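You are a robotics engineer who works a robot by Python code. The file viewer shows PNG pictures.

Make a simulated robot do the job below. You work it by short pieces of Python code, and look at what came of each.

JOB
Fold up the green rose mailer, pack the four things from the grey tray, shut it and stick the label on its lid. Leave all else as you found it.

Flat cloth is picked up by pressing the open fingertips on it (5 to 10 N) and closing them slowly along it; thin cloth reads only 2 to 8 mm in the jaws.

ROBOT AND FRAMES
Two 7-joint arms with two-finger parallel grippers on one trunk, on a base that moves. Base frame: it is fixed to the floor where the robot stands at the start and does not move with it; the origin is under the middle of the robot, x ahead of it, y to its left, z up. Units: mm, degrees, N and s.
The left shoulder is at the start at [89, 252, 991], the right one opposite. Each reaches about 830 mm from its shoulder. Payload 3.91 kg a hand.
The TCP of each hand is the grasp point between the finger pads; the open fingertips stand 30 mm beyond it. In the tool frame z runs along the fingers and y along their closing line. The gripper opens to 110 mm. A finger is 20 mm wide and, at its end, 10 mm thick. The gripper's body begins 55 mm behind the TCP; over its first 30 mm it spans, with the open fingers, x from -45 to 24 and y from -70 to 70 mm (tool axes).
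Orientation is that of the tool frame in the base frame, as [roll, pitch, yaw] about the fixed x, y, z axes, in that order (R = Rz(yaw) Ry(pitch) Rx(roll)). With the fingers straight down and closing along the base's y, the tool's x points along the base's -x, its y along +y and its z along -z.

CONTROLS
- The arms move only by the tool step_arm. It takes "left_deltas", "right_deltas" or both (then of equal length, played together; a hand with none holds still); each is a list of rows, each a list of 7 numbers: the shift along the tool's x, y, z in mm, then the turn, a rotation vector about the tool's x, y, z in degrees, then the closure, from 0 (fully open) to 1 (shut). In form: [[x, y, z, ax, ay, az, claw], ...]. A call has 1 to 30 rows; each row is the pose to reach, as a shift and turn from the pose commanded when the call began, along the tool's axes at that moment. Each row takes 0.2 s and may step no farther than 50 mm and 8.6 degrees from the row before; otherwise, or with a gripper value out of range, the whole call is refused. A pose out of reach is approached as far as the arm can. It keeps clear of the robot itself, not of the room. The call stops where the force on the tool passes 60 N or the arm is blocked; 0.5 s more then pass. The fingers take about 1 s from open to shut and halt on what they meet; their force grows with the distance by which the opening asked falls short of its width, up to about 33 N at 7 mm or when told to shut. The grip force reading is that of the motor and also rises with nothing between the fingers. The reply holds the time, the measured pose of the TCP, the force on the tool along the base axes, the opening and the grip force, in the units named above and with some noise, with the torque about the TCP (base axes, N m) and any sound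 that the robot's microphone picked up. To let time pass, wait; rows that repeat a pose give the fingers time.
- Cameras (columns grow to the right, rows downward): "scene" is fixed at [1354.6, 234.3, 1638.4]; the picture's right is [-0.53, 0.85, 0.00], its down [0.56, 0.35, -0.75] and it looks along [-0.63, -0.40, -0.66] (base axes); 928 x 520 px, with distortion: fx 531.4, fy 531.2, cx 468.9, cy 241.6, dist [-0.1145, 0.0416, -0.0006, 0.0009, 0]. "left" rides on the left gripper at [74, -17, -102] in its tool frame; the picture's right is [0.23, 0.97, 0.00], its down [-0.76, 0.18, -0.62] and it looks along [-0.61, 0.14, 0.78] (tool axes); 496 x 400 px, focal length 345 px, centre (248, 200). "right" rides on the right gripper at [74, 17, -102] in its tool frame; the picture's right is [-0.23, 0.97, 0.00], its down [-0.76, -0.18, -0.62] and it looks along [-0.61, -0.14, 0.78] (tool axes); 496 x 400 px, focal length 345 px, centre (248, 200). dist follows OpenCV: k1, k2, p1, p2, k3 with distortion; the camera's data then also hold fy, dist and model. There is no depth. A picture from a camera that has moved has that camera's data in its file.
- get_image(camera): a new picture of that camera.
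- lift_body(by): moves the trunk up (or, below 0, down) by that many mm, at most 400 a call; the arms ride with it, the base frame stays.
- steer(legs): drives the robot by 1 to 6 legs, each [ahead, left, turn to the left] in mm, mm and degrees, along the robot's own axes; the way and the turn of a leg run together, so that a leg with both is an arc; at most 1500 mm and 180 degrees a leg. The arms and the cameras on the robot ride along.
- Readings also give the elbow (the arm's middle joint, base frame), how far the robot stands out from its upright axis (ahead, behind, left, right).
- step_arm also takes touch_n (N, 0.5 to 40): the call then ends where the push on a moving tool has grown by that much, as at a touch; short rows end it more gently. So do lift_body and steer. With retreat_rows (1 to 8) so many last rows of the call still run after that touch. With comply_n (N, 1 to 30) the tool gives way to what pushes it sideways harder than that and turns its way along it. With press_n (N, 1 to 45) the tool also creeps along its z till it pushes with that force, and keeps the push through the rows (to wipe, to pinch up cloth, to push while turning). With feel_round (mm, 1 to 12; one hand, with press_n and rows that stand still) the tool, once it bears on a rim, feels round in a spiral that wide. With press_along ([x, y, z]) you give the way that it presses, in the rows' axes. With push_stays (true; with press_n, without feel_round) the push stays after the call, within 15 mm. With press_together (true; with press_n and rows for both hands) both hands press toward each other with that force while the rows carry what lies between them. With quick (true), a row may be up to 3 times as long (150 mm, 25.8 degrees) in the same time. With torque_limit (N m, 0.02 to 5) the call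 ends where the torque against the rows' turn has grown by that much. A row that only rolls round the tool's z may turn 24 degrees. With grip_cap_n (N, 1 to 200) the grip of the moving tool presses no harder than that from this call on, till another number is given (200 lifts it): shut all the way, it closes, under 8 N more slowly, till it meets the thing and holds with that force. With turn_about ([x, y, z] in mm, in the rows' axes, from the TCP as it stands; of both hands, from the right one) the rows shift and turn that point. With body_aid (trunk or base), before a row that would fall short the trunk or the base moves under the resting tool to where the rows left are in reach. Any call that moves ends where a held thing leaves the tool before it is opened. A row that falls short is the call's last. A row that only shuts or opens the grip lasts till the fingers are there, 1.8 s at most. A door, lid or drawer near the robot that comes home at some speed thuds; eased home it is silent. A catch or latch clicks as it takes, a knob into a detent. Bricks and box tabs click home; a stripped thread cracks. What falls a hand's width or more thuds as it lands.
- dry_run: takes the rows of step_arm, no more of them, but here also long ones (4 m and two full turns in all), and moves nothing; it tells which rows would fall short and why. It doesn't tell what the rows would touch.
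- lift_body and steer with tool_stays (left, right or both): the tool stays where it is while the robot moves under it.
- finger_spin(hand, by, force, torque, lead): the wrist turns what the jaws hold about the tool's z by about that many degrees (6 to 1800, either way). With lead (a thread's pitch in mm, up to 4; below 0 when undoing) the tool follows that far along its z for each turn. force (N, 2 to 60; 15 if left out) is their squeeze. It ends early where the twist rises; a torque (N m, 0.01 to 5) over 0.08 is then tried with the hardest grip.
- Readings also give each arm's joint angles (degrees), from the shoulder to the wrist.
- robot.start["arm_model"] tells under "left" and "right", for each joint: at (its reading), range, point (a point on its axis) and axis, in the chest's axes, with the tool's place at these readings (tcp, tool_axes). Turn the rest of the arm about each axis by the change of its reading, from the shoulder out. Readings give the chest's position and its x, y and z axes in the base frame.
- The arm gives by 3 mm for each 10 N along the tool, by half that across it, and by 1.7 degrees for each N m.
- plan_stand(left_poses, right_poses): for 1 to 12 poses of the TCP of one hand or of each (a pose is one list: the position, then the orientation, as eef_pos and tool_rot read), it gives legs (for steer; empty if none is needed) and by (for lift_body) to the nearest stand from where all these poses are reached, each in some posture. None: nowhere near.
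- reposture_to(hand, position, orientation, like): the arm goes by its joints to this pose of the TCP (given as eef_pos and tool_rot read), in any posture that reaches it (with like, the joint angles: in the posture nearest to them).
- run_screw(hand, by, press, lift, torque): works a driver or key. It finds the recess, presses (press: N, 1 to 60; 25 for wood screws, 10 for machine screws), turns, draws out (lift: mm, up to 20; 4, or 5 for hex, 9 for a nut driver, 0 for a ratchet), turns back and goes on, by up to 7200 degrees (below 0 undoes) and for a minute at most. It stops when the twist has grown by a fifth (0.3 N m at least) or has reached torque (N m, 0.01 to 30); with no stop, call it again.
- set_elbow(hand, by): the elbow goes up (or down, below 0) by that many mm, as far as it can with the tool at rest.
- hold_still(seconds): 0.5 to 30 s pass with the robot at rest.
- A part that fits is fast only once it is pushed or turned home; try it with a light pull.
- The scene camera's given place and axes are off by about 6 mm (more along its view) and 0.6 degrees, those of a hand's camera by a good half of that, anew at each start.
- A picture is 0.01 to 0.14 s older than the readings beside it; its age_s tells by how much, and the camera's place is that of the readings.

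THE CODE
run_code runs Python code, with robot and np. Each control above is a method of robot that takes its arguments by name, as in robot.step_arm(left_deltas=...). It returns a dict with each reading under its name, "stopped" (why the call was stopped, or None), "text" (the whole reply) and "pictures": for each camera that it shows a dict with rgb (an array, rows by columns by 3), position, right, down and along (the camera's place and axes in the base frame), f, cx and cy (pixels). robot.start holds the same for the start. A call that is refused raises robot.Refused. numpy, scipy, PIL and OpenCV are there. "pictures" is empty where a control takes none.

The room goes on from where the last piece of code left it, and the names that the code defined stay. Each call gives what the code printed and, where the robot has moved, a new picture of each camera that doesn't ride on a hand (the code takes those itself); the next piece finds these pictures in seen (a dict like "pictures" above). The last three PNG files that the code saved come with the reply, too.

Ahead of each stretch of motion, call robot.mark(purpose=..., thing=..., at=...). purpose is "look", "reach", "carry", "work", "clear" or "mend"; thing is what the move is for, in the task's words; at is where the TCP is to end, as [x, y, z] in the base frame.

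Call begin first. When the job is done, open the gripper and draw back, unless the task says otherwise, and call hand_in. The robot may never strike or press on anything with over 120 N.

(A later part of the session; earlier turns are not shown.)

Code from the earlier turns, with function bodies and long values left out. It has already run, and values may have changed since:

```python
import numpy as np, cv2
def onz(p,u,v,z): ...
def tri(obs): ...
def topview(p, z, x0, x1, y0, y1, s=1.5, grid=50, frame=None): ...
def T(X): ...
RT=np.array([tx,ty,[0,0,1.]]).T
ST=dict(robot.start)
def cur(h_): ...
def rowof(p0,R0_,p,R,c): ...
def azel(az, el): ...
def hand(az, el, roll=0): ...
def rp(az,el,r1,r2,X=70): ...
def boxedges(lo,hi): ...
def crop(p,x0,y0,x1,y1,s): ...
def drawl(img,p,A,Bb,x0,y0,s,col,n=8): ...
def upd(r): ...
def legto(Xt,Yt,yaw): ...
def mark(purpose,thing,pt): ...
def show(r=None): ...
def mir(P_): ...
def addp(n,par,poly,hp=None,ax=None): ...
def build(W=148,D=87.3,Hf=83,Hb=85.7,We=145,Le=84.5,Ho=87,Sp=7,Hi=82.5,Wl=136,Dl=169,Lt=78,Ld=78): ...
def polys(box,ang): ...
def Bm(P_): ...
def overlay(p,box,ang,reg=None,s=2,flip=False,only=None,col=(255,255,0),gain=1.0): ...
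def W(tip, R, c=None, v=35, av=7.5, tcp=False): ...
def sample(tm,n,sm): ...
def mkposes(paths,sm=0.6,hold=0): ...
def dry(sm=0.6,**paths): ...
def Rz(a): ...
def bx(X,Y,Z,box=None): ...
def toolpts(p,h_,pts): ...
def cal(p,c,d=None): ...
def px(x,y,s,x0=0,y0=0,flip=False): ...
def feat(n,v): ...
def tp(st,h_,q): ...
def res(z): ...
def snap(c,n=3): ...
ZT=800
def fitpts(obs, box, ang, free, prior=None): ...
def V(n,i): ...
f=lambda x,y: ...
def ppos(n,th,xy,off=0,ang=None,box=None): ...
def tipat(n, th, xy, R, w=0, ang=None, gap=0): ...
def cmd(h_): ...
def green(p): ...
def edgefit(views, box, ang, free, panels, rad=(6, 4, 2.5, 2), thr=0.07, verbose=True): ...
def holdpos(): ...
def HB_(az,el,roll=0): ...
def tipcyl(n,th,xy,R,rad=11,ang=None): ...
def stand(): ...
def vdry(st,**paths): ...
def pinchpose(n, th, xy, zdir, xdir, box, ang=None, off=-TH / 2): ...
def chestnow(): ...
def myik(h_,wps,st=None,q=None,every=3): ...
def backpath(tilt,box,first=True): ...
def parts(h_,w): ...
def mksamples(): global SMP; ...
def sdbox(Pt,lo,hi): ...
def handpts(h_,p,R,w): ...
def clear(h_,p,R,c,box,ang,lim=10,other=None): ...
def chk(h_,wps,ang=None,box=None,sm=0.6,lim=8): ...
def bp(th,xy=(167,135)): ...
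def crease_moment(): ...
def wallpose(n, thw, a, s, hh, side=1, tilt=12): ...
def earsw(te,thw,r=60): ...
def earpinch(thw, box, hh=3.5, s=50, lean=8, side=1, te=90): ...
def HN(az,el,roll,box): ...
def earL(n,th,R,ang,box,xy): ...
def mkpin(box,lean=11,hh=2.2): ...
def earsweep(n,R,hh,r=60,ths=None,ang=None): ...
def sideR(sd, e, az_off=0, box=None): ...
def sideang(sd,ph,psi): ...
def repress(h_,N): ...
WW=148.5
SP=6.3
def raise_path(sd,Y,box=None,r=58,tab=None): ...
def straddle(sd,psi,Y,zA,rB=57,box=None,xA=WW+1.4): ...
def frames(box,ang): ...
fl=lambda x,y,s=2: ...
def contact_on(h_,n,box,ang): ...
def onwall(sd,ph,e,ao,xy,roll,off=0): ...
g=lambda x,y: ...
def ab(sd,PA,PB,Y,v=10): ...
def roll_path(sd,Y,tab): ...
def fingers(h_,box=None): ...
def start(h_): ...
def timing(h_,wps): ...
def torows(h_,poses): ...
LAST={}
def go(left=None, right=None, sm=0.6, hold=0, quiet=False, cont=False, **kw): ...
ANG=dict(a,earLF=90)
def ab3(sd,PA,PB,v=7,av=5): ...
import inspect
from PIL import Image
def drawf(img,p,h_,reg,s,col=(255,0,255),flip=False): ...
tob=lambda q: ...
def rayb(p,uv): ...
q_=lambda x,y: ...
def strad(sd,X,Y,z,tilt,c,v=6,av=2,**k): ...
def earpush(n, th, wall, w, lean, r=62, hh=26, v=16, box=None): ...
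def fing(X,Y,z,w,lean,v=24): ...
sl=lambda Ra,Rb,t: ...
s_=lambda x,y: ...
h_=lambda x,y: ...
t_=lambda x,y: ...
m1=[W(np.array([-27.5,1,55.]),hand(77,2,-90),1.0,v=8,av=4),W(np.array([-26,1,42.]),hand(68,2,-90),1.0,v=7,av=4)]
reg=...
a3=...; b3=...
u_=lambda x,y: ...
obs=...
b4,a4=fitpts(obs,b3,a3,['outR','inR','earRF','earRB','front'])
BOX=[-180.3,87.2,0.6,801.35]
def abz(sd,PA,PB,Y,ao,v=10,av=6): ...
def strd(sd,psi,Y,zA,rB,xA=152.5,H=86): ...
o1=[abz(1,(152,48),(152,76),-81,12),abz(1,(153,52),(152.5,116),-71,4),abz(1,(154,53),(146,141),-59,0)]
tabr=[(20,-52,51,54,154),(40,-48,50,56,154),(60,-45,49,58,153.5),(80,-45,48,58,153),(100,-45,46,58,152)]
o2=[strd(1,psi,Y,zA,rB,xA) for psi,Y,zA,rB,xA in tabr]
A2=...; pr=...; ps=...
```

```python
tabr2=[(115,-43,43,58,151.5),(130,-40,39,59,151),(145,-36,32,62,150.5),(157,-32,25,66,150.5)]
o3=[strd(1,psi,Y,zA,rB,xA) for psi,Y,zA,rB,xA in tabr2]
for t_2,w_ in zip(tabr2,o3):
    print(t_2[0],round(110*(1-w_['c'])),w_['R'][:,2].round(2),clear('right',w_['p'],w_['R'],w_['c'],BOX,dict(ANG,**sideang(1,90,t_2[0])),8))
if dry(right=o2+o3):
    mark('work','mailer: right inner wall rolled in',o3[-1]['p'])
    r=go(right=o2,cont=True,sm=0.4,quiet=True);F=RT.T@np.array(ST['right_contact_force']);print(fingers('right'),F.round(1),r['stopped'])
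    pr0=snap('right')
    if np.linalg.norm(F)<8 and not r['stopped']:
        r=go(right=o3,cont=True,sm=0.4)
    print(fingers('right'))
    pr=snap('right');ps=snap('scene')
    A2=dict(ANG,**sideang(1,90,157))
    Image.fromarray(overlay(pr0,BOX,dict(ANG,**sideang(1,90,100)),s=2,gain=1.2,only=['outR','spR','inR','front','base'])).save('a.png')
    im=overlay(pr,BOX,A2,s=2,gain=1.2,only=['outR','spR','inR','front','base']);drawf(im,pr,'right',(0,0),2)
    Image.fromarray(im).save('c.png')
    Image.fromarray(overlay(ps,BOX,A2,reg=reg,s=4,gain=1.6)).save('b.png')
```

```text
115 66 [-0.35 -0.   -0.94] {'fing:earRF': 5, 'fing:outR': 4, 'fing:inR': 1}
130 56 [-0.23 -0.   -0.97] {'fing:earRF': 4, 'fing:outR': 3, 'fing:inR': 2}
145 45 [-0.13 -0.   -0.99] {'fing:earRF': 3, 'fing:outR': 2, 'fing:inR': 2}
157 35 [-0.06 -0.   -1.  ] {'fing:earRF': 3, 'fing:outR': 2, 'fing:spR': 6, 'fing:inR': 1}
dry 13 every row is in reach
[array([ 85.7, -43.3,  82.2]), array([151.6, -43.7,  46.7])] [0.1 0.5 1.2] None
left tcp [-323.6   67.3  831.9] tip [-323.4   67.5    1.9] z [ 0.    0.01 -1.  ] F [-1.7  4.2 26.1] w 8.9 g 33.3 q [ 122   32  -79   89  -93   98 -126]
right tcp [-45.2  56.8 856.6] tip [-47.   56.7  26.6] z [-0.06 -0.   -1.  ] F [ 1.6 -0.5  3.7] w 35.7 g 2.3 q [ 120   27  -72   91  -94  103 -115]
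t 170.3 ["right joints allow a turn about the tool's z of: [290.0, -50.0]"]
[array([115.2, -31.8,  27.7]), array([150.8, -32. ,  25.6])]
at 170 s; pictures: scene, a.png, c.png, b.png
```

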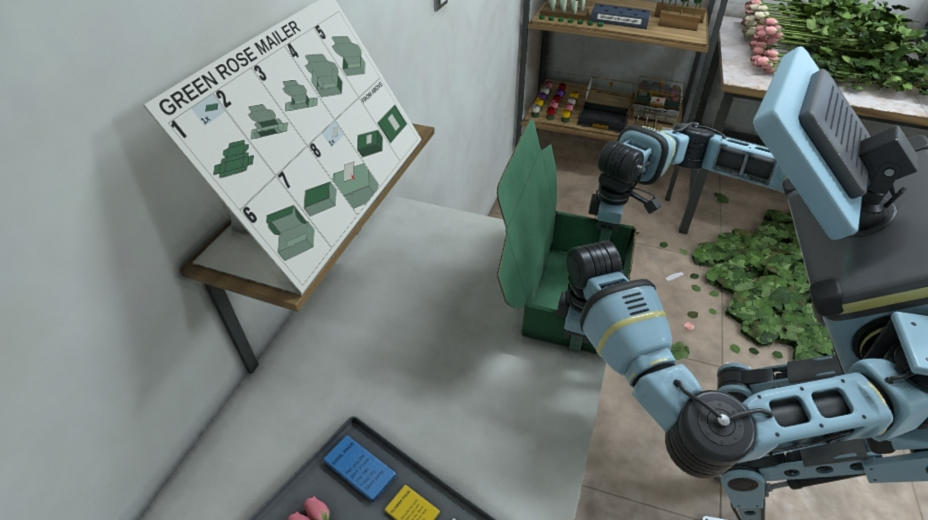

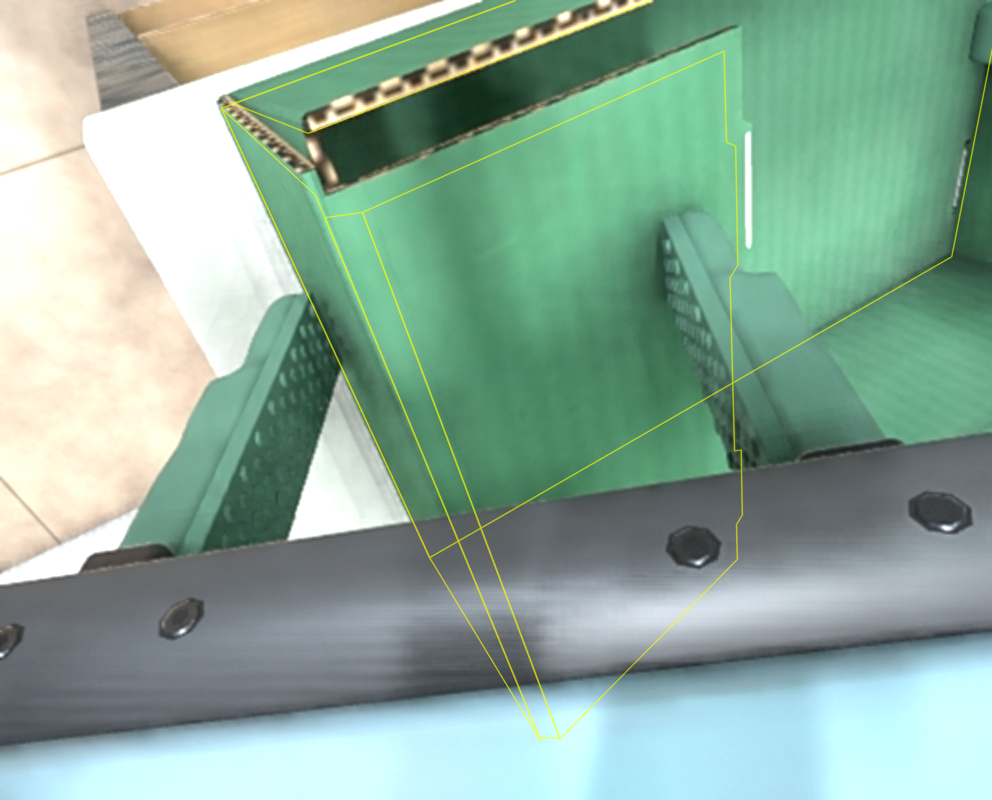

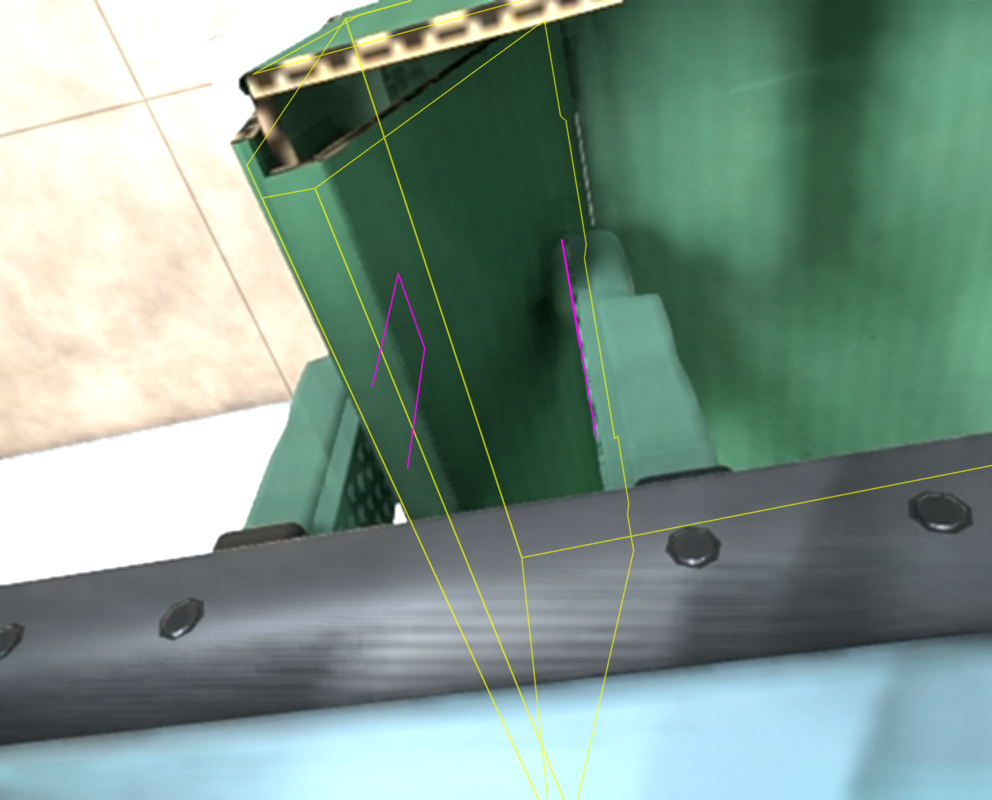

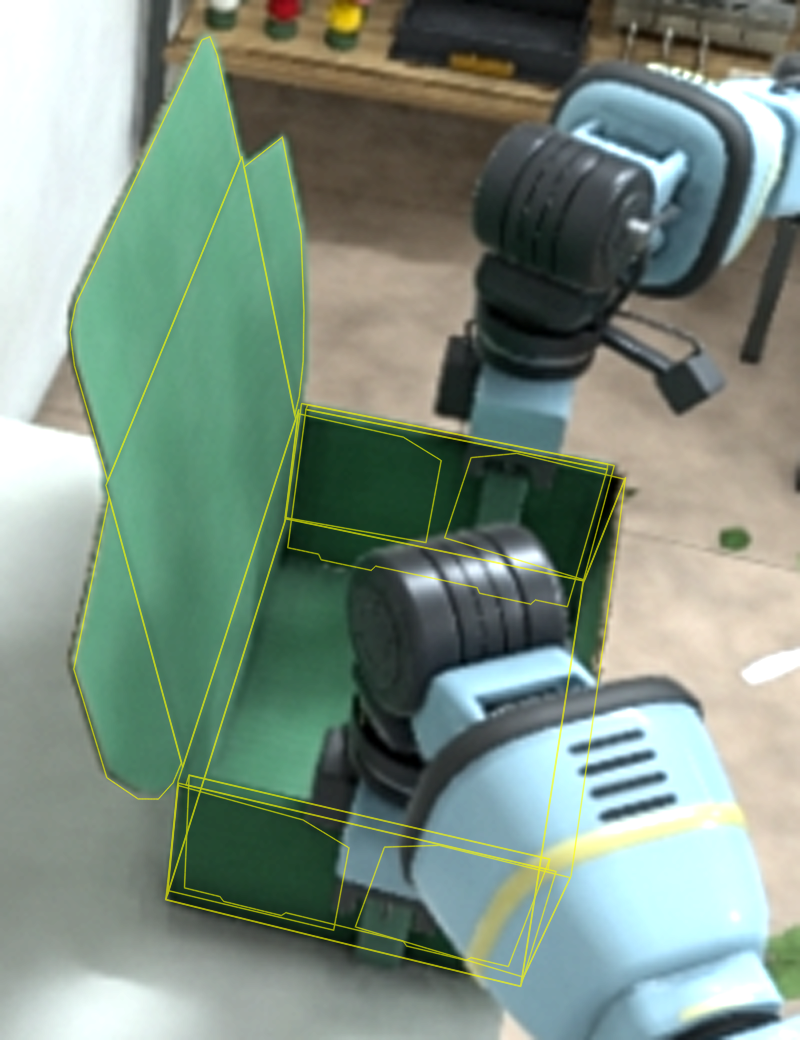

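```python
q1=[strad(1,138.3,-25,12,-1,1-28/110,v=8,av=3),strad(1,145,-25,11.5,1.5,1.0,t=4)]
mark('work','mailer: right inner wall pressed against the ears',q1[-1]['p'])
r=go(right=q1,cont=True,hold=2,sm=0.3)
print(fingers('right'))
pr=snap('right')
A2=dict(ANG,**sideang(1,90,180))
im=overlay(pr,BOX,A2,s=2,gain=1.4,only=['base','outR','inR']);drawf(im,pr,'right',(0,0),2)
Image.fromarray(im).save('a.png')
```

```text
left tcp [-323.8   67.3  831.9] tip [-323.7   67.4    1.9] z [ 0.  0. -1.] F [-1.6  7.3 24.2] w 8.9 g 32.4 q [ 123   32  -79   89  -93   99 -126]
right tcp [-33.5  62.9 848.7] tip [-33.8  62.8  18.7] z [-0.01 -0.01 -1.  ] F [ 3.7 -8.3 17.6] w 9.0 g 30.2 q [ 123   27  -77   90  -92  102 -116]
t 172.5 ['left_mean force: [3.14, -6.57, 24.0]', 'right_mean force: [-5.6, 7.78, 18.26]', "right joints allow a turn about the tool's z of: [290.0, -50.0]"]
[array([141.8, -25.9,  18.7]), array([150.8, -26. ,  18.7])]
at 172 s; pictures: scene, a.png
```

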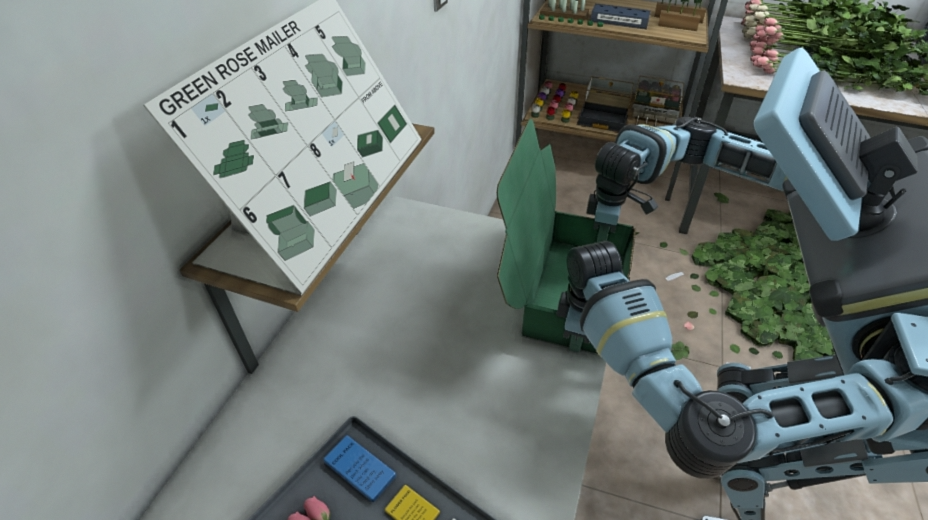

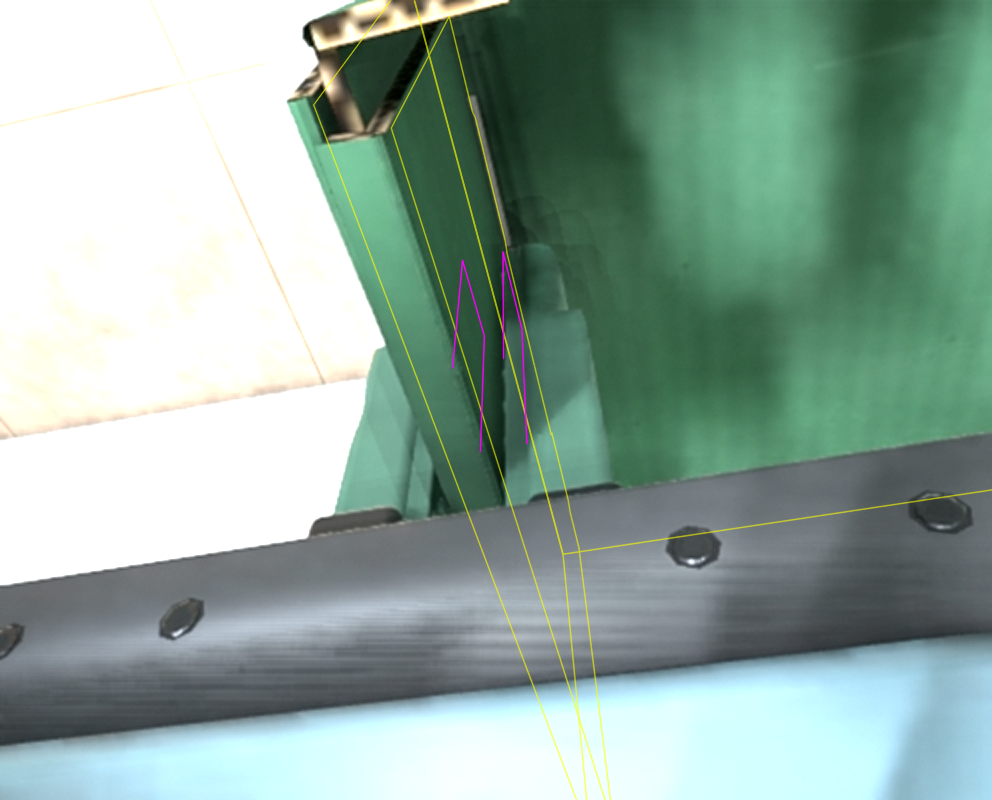

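```python
w_=strad(1,146,-27,12,-0.5,1.0,t=6)
w_['p'][2]=cur('right')[0][2]+1
mark('work','mailer: right inner wall top pressed down',w_['p']-[0,0,16])
r=go(right=[w_],grip_cap_n=4,press_n=25)
print(fingers('right'))
pr=snap('right',5)
Image.fromarray(overlay(pr,None,A2,s=2,gain=1.3)).save('a.png')
```

```text
left tcp [-323.8   67.2  831.9] tip [-323.7   67.3    1.9] z [ 0.  0. -1.] F [-2.4  5.6 23.6] w 8.9 g 32.7 q [ 123   32  -79   89  -93   99 -126]
right tcp [-33.2  64.2 832.2] tip [-33.6  64.4   2.2] z [-0.01  0.01 -1.  ] F [ 6.7  0.7 23.9] w 10.3 g 3.0 q [ 121   28  -77   90  -94  100 -117]
t 173.9 ["right joints allow a turn about the tool's z of: [290.0, -50.0]", 'heard: click, click']
[array([141.3, -24.4,   2.3]), array([151.6, -24.4,   2.1])]
at 174 s; pictures: scene, a.png
```

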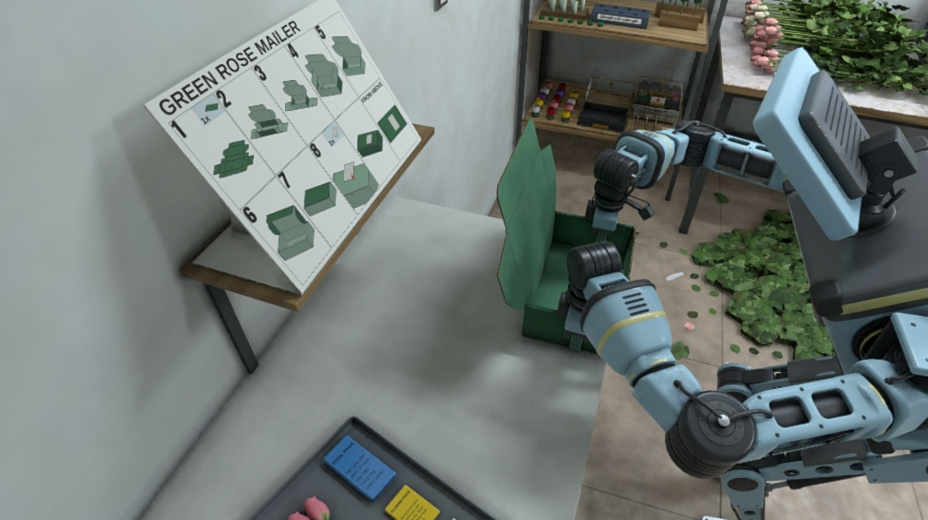

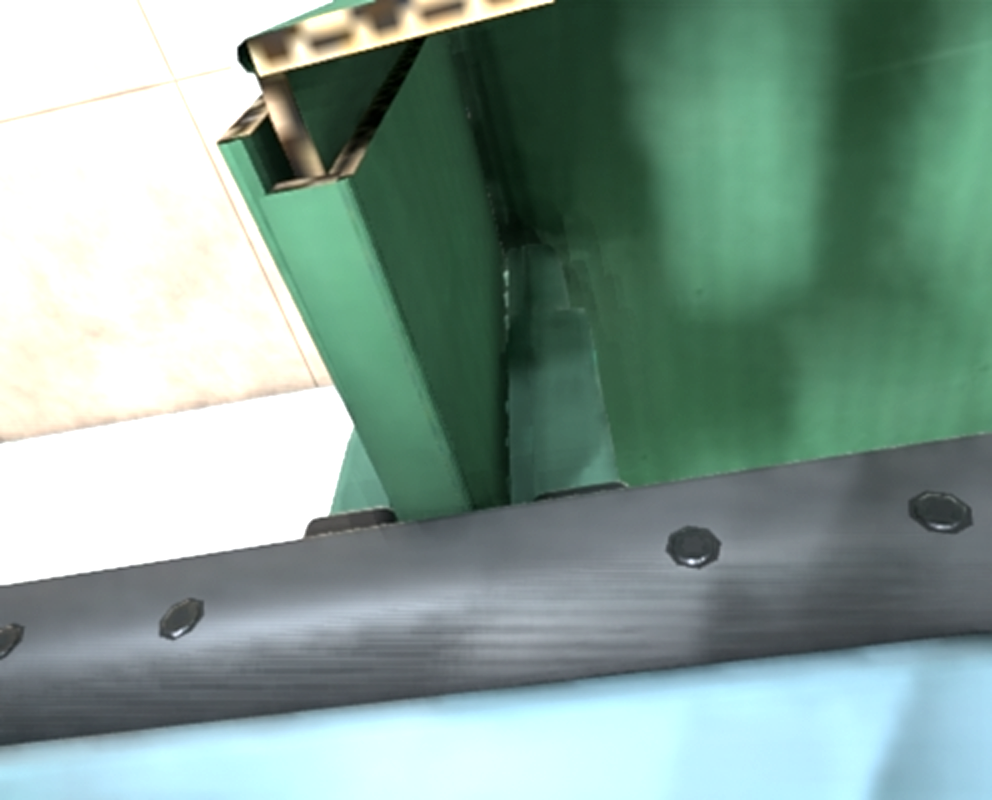

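```python
print([l for l in robot.start['text'].split('\n') if 'stands' in l])
print('dustpan',T([1022,919,0]).round(),'brush',T([1195,702,0]).round(),stand())
ps=snap('scene',6)
for nm,uv,z in(('tray corner',(354,418),822),('tray right edge',(495,519),822),('tray back edge',(252,519),822),('pack',(359,467),815),('food',(412,503),806),('rose',(315,507),825)):
    print(nm,T(onz(ps,*uv,z)).round())
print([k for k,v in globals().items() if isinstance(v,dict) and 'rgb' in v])
p0=robot.start['pictures']
Image.fromarray(p0['scene']['rgb']).save('a.png')
Image.fromarray(overlay(ps,None,None,reg=(560,300,928,520),s=3,gain=1.4)).save('b.png')
Image.fromarray(overlay(ps,None,None,reg=(230,400,520,520),s=4,gain=1.2)).save('c.png')
```

```text
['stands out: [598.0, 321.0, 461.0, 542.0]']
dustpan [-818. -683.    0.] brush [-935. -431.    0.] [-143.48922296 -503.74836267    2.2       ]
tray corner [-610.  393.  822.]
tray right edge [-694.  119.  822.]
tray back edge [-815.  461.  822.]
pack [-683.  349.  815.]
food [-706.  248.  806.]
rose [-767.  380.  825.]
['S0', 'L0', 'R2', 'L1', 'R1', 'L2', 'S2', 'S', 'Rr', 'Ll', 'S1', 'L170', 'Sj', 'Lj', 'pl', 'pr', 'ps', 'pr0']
at 174 s; pictures: a.png, b.png, c.png
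```

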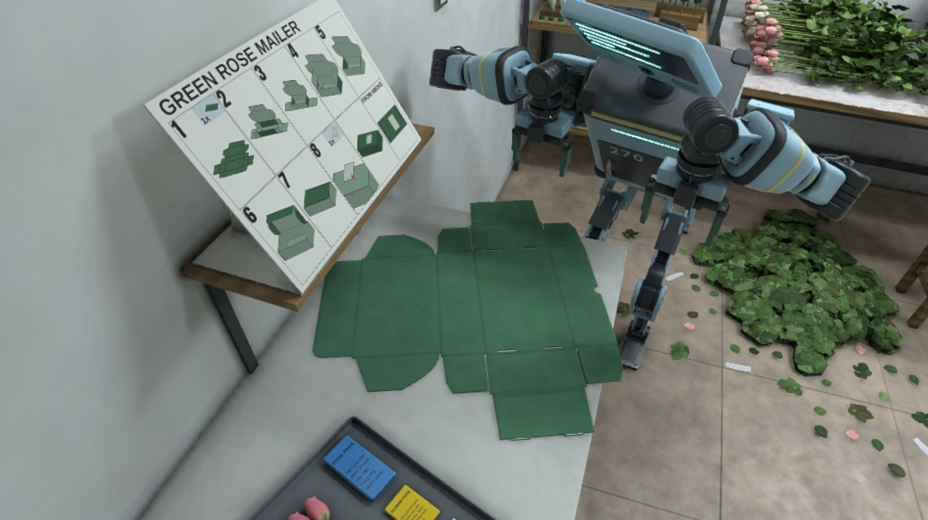

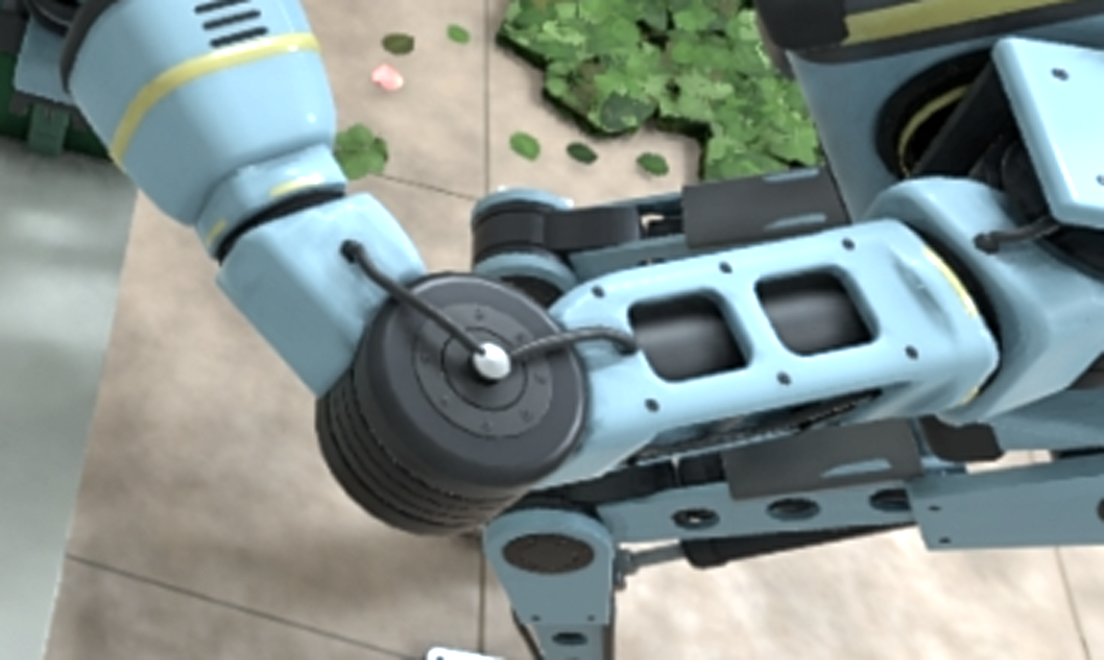

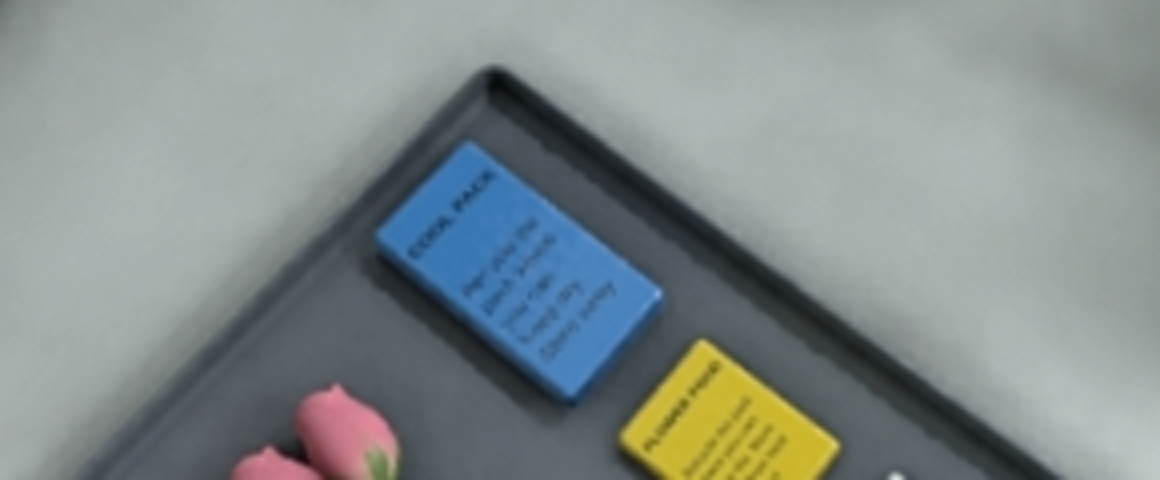

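```python
ANG.update(outR=90,spR=90,inR=90,earRF=90,earRB=90)
s0=stand();s1=np.array([-440,-402,0.]);tgt=np.array([-410,110,0.])
def rigid(a,b):
    Rr_=Rz(b[2]-a[2]);return lambda p,R:(Rr_@(p-[a[0],a[1],0])+[b[0],b[1],0],Rr_@R)
pre_p,_=rigid(s1,s0)(np.array([tgt[0],tgt[1],0]),np.eye(3));pre=[pre_p[0],pre_p[1],tgt[2]+s0[2]-s1[2]]
print(np.round(pre,1))
paths={}
for h_2 in('left','right'):
    p,R=cur(h_2);p2,R2_=rigid(BOX,pre)(p,R)
    paths[h_2]=[dict(p=p+[0,0,1],R=R,c=1.0,v=10,av=5,t=1.5),dict(p=p+[0,0,20],R=R,c=1.0,v=10,av=5),dict(p=p2+[0,0,30],R=R2_,c=1.0,v=14,av=5,t=6.5)]
if dry(**paths):
    mark('carry','mailer: to beside the tray',bx(146,-25,ZT+32,[tgt[0],tgt[1],0,0]))
    r=go(**paths,grip_cap_n=200)
    print(legto(*s1))
```

```text
[-133.2    9.     2.2]
dry 11 every row is in reach
left tcp [-280.1  -16.3  849.7] tip [-280.   -16.3   19.7] z [ 0.01  0.   -1.  ] F [-4.1  2.6 -0.7] w 9.0 g 33.4 q [ 123   32  -77  108  -89  101 -106]
right tcp [ 12.  -11.  849.1] tip [ 11.8 -11.   19.1] z [-0.01 -0.   -1.  ] F [ 2.8 -2.6 -0.9] w 9.1 g 33.2 q [ 121   40  -74  112  -89  102 -109]
t 176.5 ["left joints allow a turn about the tool's z of: [60.0, -280.0]", "right joints allow a turn about the tool's z of: [280.0, -60.0]"]
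[107.42845957940482, 294.5209177976353, -2.1999999999999886]
at 177 s; pictures: scene
```

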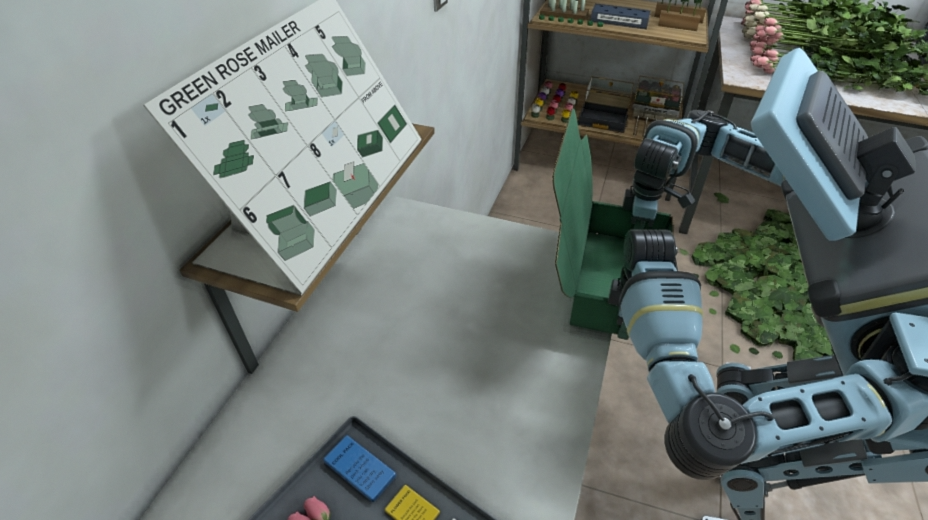

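```python
r=upd(robot.steer(legs=[legto(*s1)]));show(r);print(stand())
ps=snap('scene')
pL,_=cur('left');pR,_=cur('right');yaw=np.degrees(np.arctan2(*(pR-pL)[[1,0]]));print(yaw,(pL+pR)/2)
```

```text
left tcp [-566.6   86.2  849.3] tip [-566.6   86.2   19.3] z [-0. -0. -1.] F [-2.3  4.5 -0.9] w 9.0 g 32.9 q [ 123   32  -77  108  -89  101 -106]
right tcp [-275.2   83.7  848.1] tip [-275.4   83.6   18.1] z [-0.01 -0.   -1.  ] F [ 2.1 -3.4 -0.2] w 9.1 g 32.9 q [ 121   40  -74  111  -89  103 -109]
t 179.8 []
[-4.39300483e+02 -4.07037462e+02  3.00000000e-01]
-0.5078936502731065 [-420.90492414   84.95333916  848.7       ]
at 180 s; pictures: scene
```

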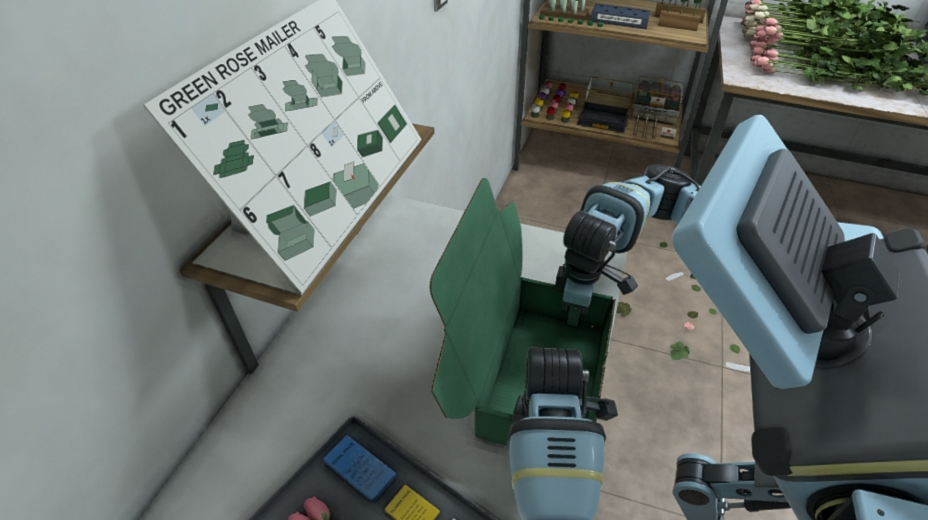

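```python
paths={}
for h_2 in('left','right'):
    p,R=cur(h_2);paths[h_2]=[dict(p=np.array([p[0],p[1]+2,832.2]),R=R,c=1.0,v=6,av=5)]
mark('carry','mailer: set down beside the tray',paths['left'][0]['p'])
r=go(**paths,hold=1)
p,R=cur('left')
up=[dict(p=p+[0,0,2],R=R,c=1-24/110,v=10,av=5,t=1.5),dict(p=p+[0,0,50],R=R,c=1-26/110,v=25,av=5),dict(p=p+[-3,-3,105],R=R,c=1-30/110,v=35,av=5),
    W(np.array([-650,50,200.]),hand(0,87,180),0.5,v=42),W(np.array([-780,50,250.]),hand(-8,85,180),0.3,v=42)]
BOX=[-420.6,108,-0.2,801.35]
chk('left',up,lim=5)
if dry(left=up):
    mark('reach','things on the grey tray',up[-1]['p'])
    r=go(left=up)
    pl=snap('left',6);T1p=pl
    Image.fromarray(overlay(pl,None,None,s=2,flip=True)).save('a.png')
```

```text
left tcp [-566.7   87.7  833.5] tip [-566.6   87.8    3.5] z [ 0.  0. -1.] F [-0.5  1.4 -0.5] w 8.8 g 32.6 q [ 121   32  -78  108  -91  100 -106]
right tcp [-276.4   84.4  832.8] tip [-276.5   84.4    2.8] z [-0.01 -0.   -1.  ] F [ 2.1 -1.4  1.6] w 9.1 g 32.7 q [ 119   40  -75  112  -91  101 -109]
t 180.7 ["left joints allow a turn about the tool's z of: [60.0, -280.0]", "right joints allow a turn about the tool's z of: [280.0, -60.0]"]
0 [-146.  -21.    6.] {'fing:base': 5, 'body:outL': 2, 'fing:spL': 4, 'body:spL': 2, 'fing:inL': 4, 'body:inL': 2}
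dry 12 every row is in reach
left tcp [-780.3   51.  1077.7] tip [-779.8   53.4  247.8] z [ 0.02  0.08 -1.  ] F [ 0.3  0.2 -0.1] w 77.0 g 0.1 q [ 161   58  -86  100  -66  115 -141]
right tcp [-276.8   84.6  832.8] tip [-277.    84.6    2.8] z [-0. -0. -1.] F [-0.1 -0.4  2.2] w 9.1 g 32.5 q [ 119   40  -76  112  -91  101 -110]
t 183.6 ["left joints allow a turn about the tool's z of: [30.0, -310.0]"]
at 184 s; pictures: scene, a.png
```

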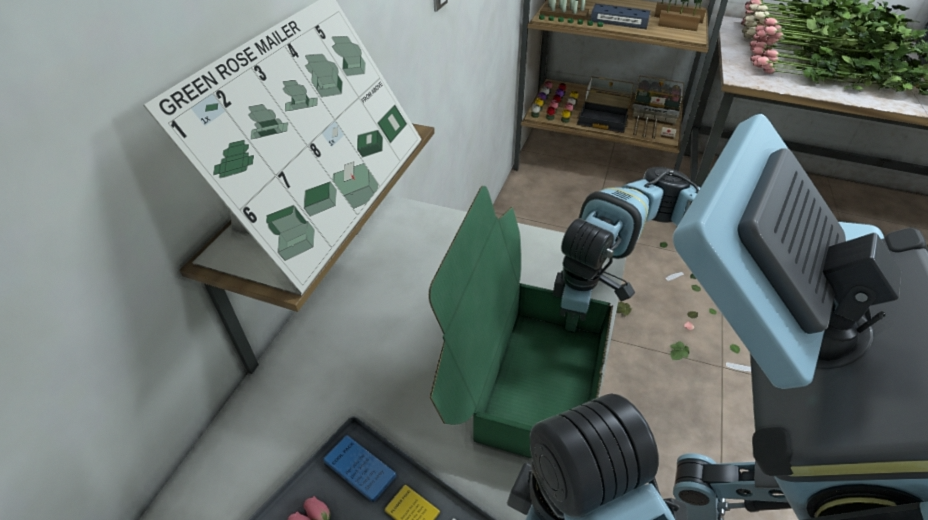

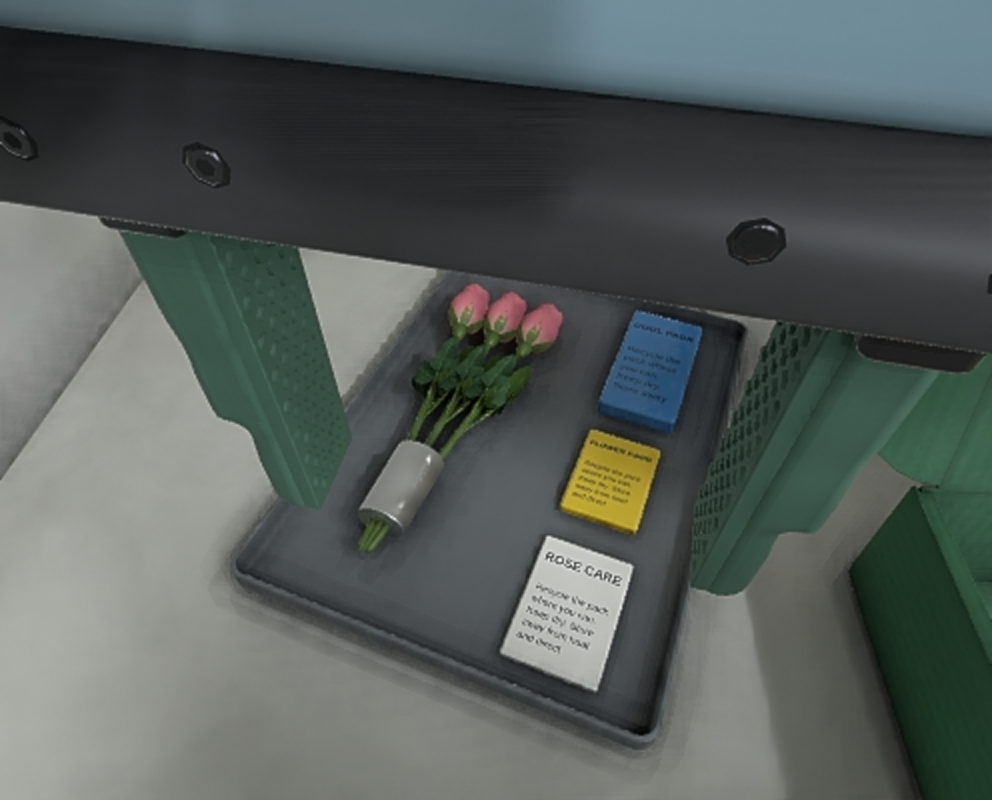

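```python
ps=snap('scene',10)
Image.fromarray(overlay(ps,None,None,reg=(290,105,420,225),s=8,gain=1.1)).save('a.png')
Image.fromarray(overlay(ps,None,None,reg=(510,0,730,170),s=6,gain=1.4)).save('b.png')
ims=[robot.start['pictures'][k]['rgb'] for k in robot.start['pictures'] if k!='scene']+[globals()[k]['rgb'] for k in ['L0','R2','L1','R1','L2','Rr','Ll','L170','Lj']]
ims=[i for i in ims if i.shape[0]==400];print(len(ims),list(robot.start['pictures']))
while len(ims)%3: ims.append(ims[0]*0)
Image.fromarray(np.vstack([np.hstack(ims[i:i+3]) for i in range(0,len(ims),3)]).astype(np.uint8)).save('c.png')
```

```text
11 ['scene', 'right', 'left']
at 184 s; pictures: a.png, b.png, c.png
```

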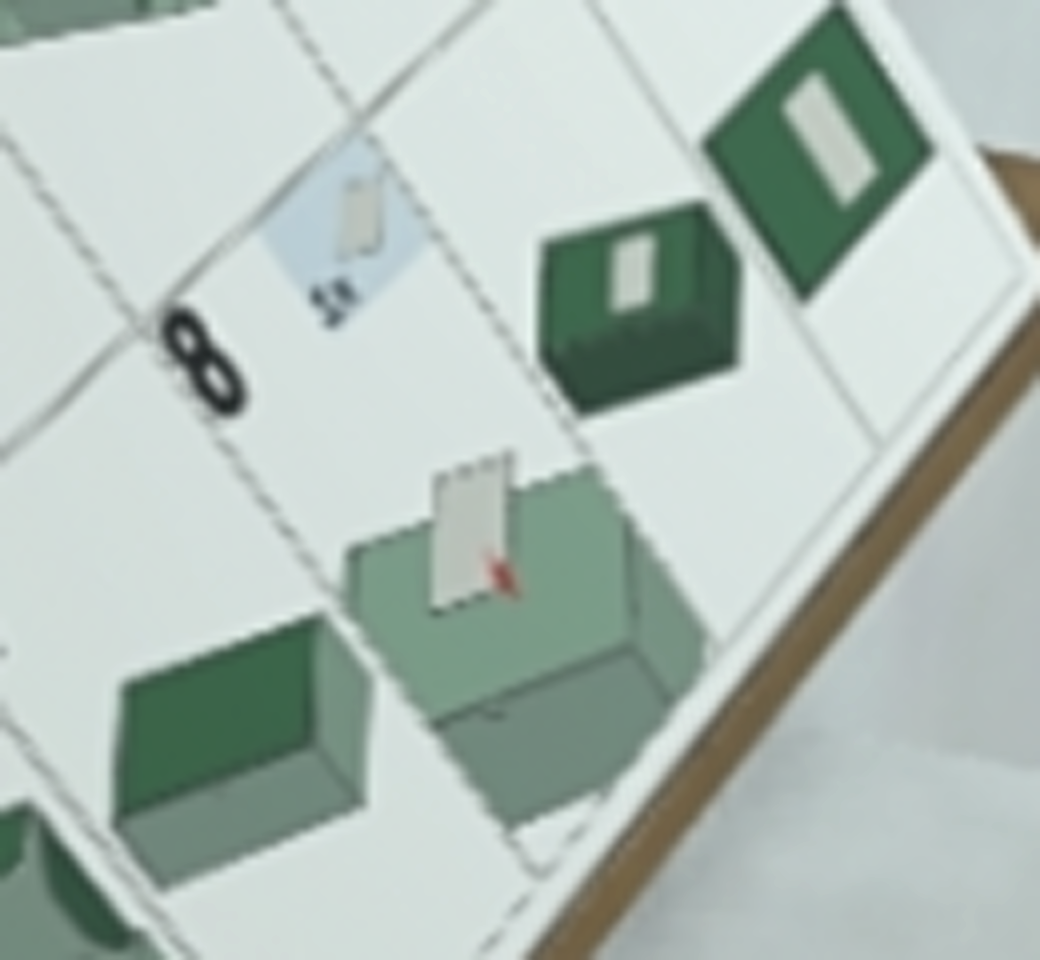

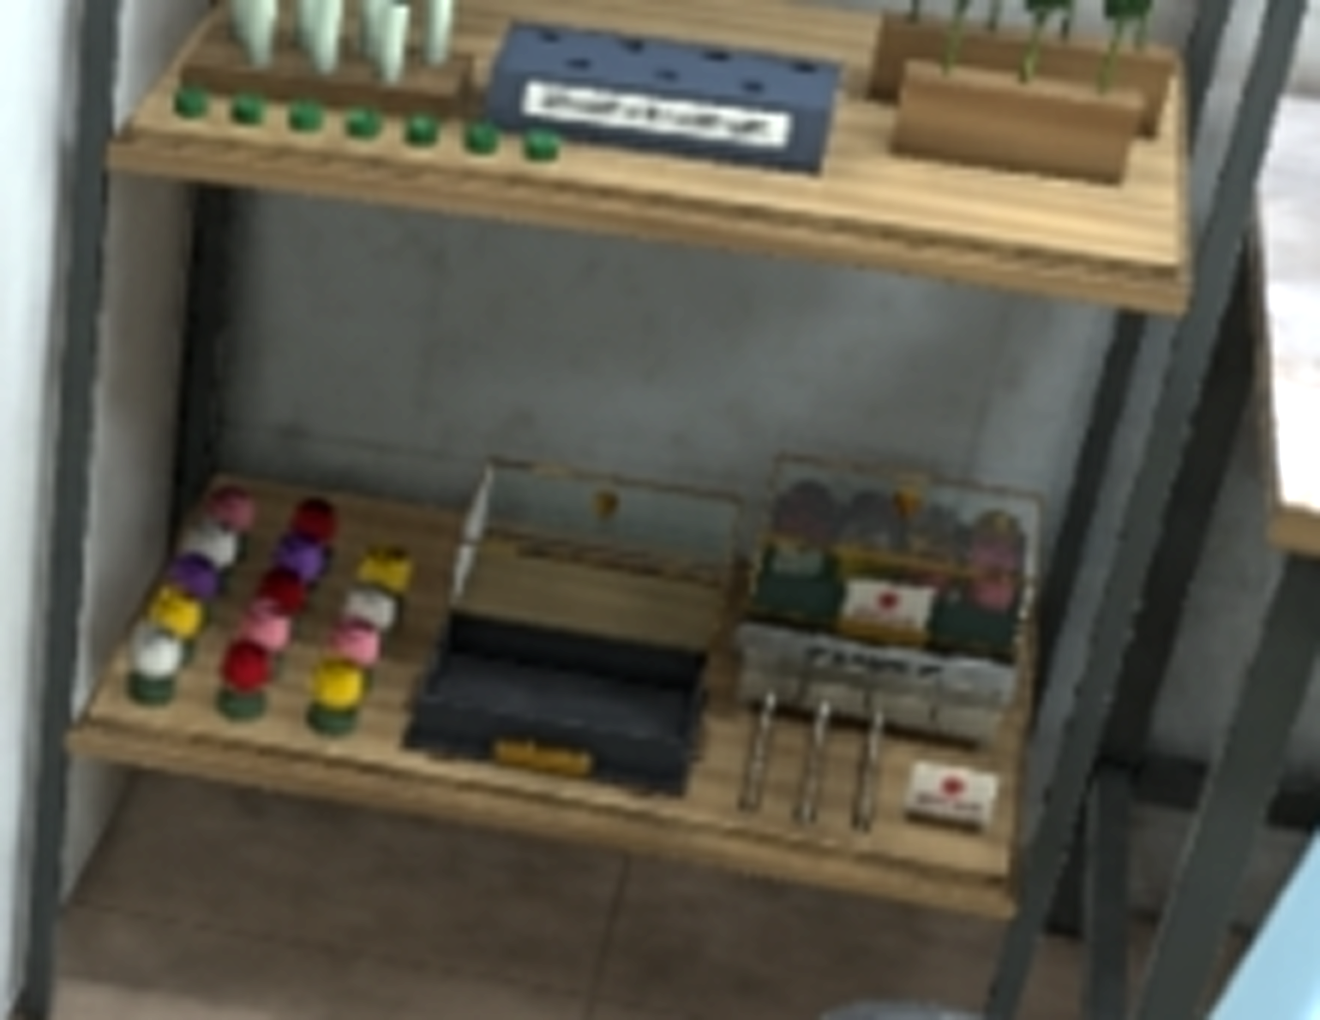

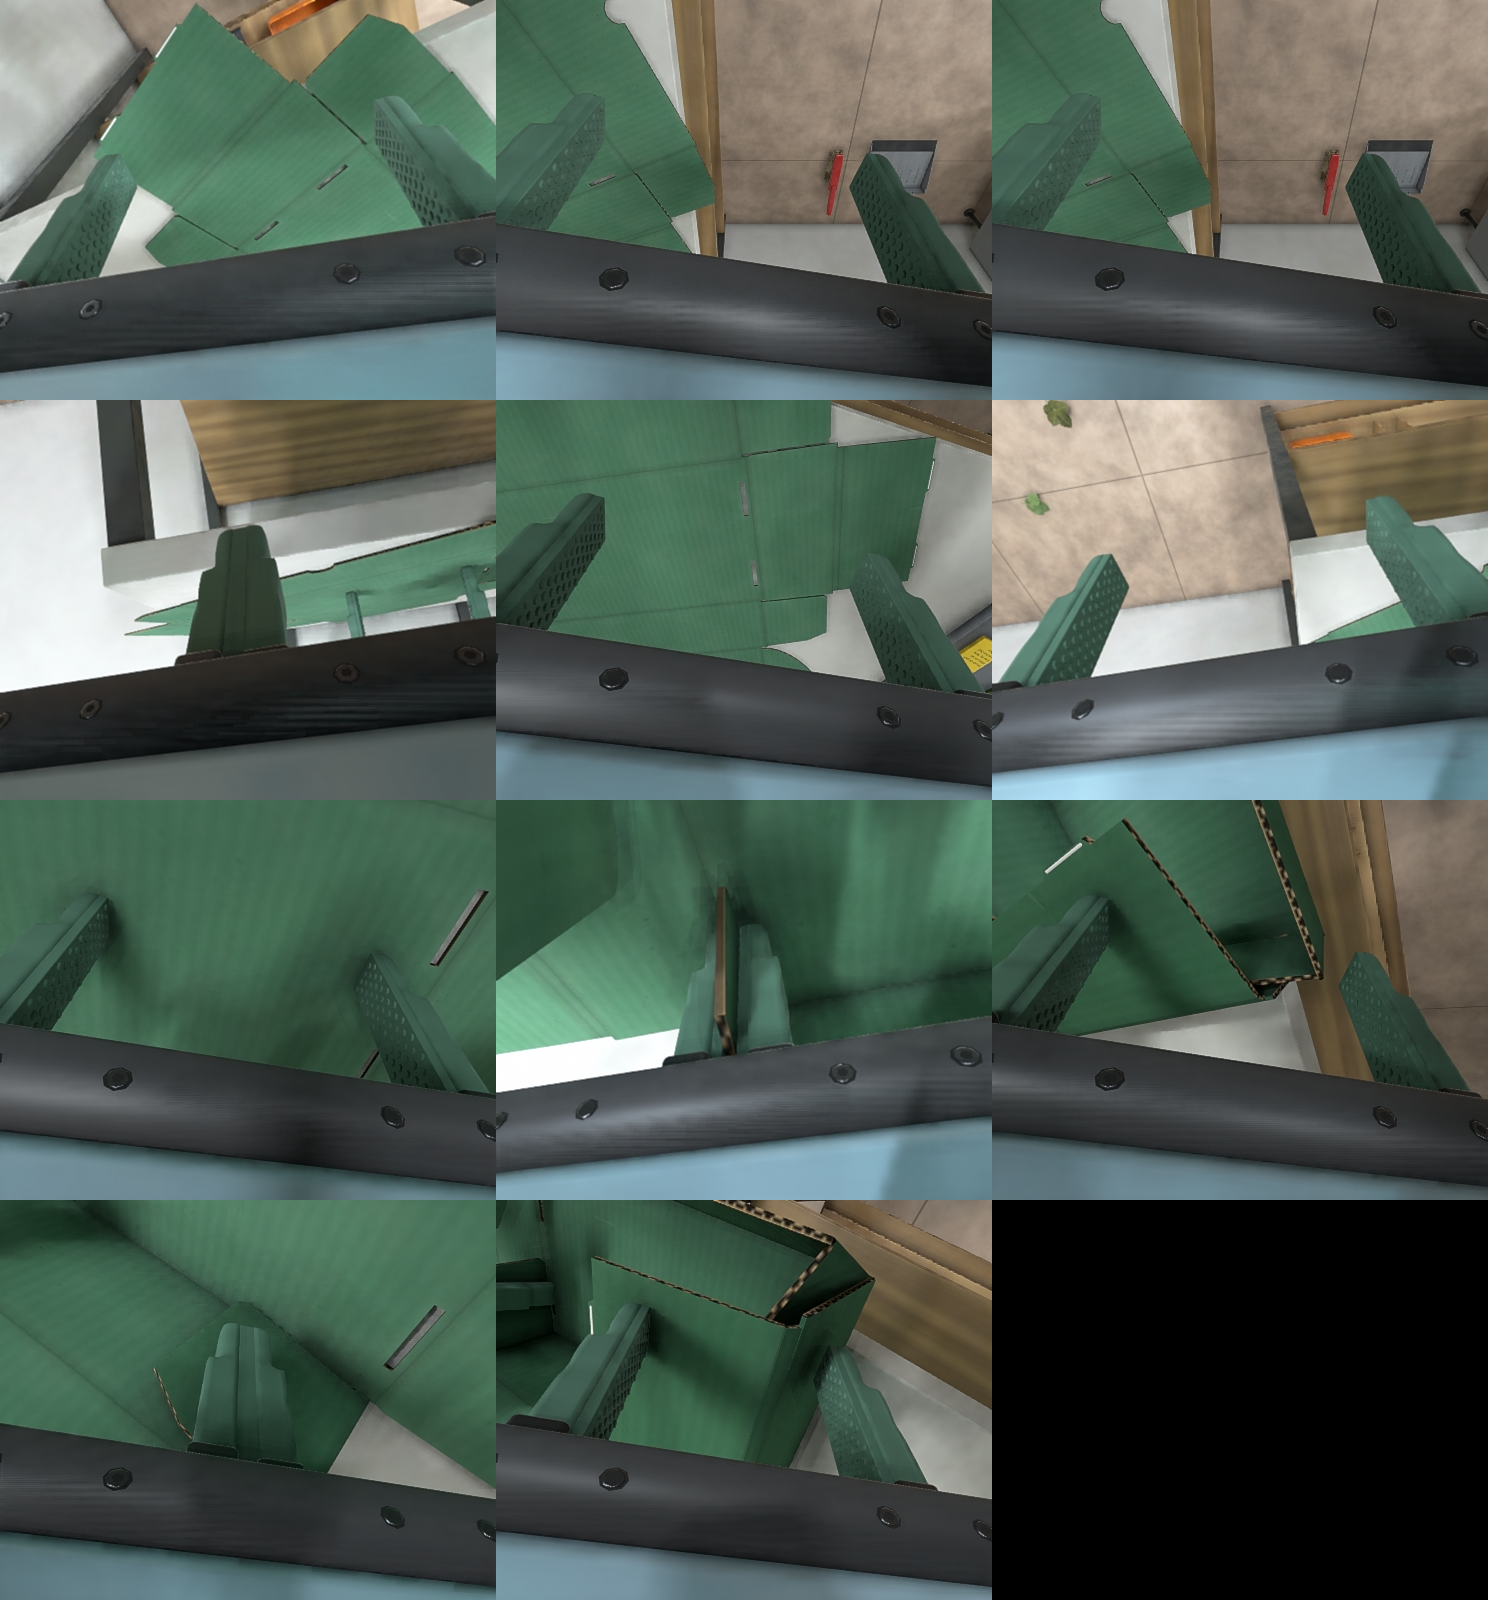

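```python
Image.fromarray(overlay(T1p,None,None,reg=(120,20,390,270),s=5,flip=True,gain=1.3)).save('a.png')
Image.fromarray(overlay(ps,None,None,reg=(280,410,480,520),s=7,gain=1.2)).save('b.png')
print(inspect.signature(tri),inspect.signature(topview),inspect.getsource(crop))
```

```text
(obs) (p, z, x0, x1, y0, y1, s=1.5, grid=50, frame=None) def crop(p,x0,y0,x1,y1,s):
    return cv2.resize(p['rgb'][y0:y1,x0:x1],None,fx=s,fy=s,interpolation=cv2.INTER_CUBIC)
at 184 s; pictures: a.png, b.png
```

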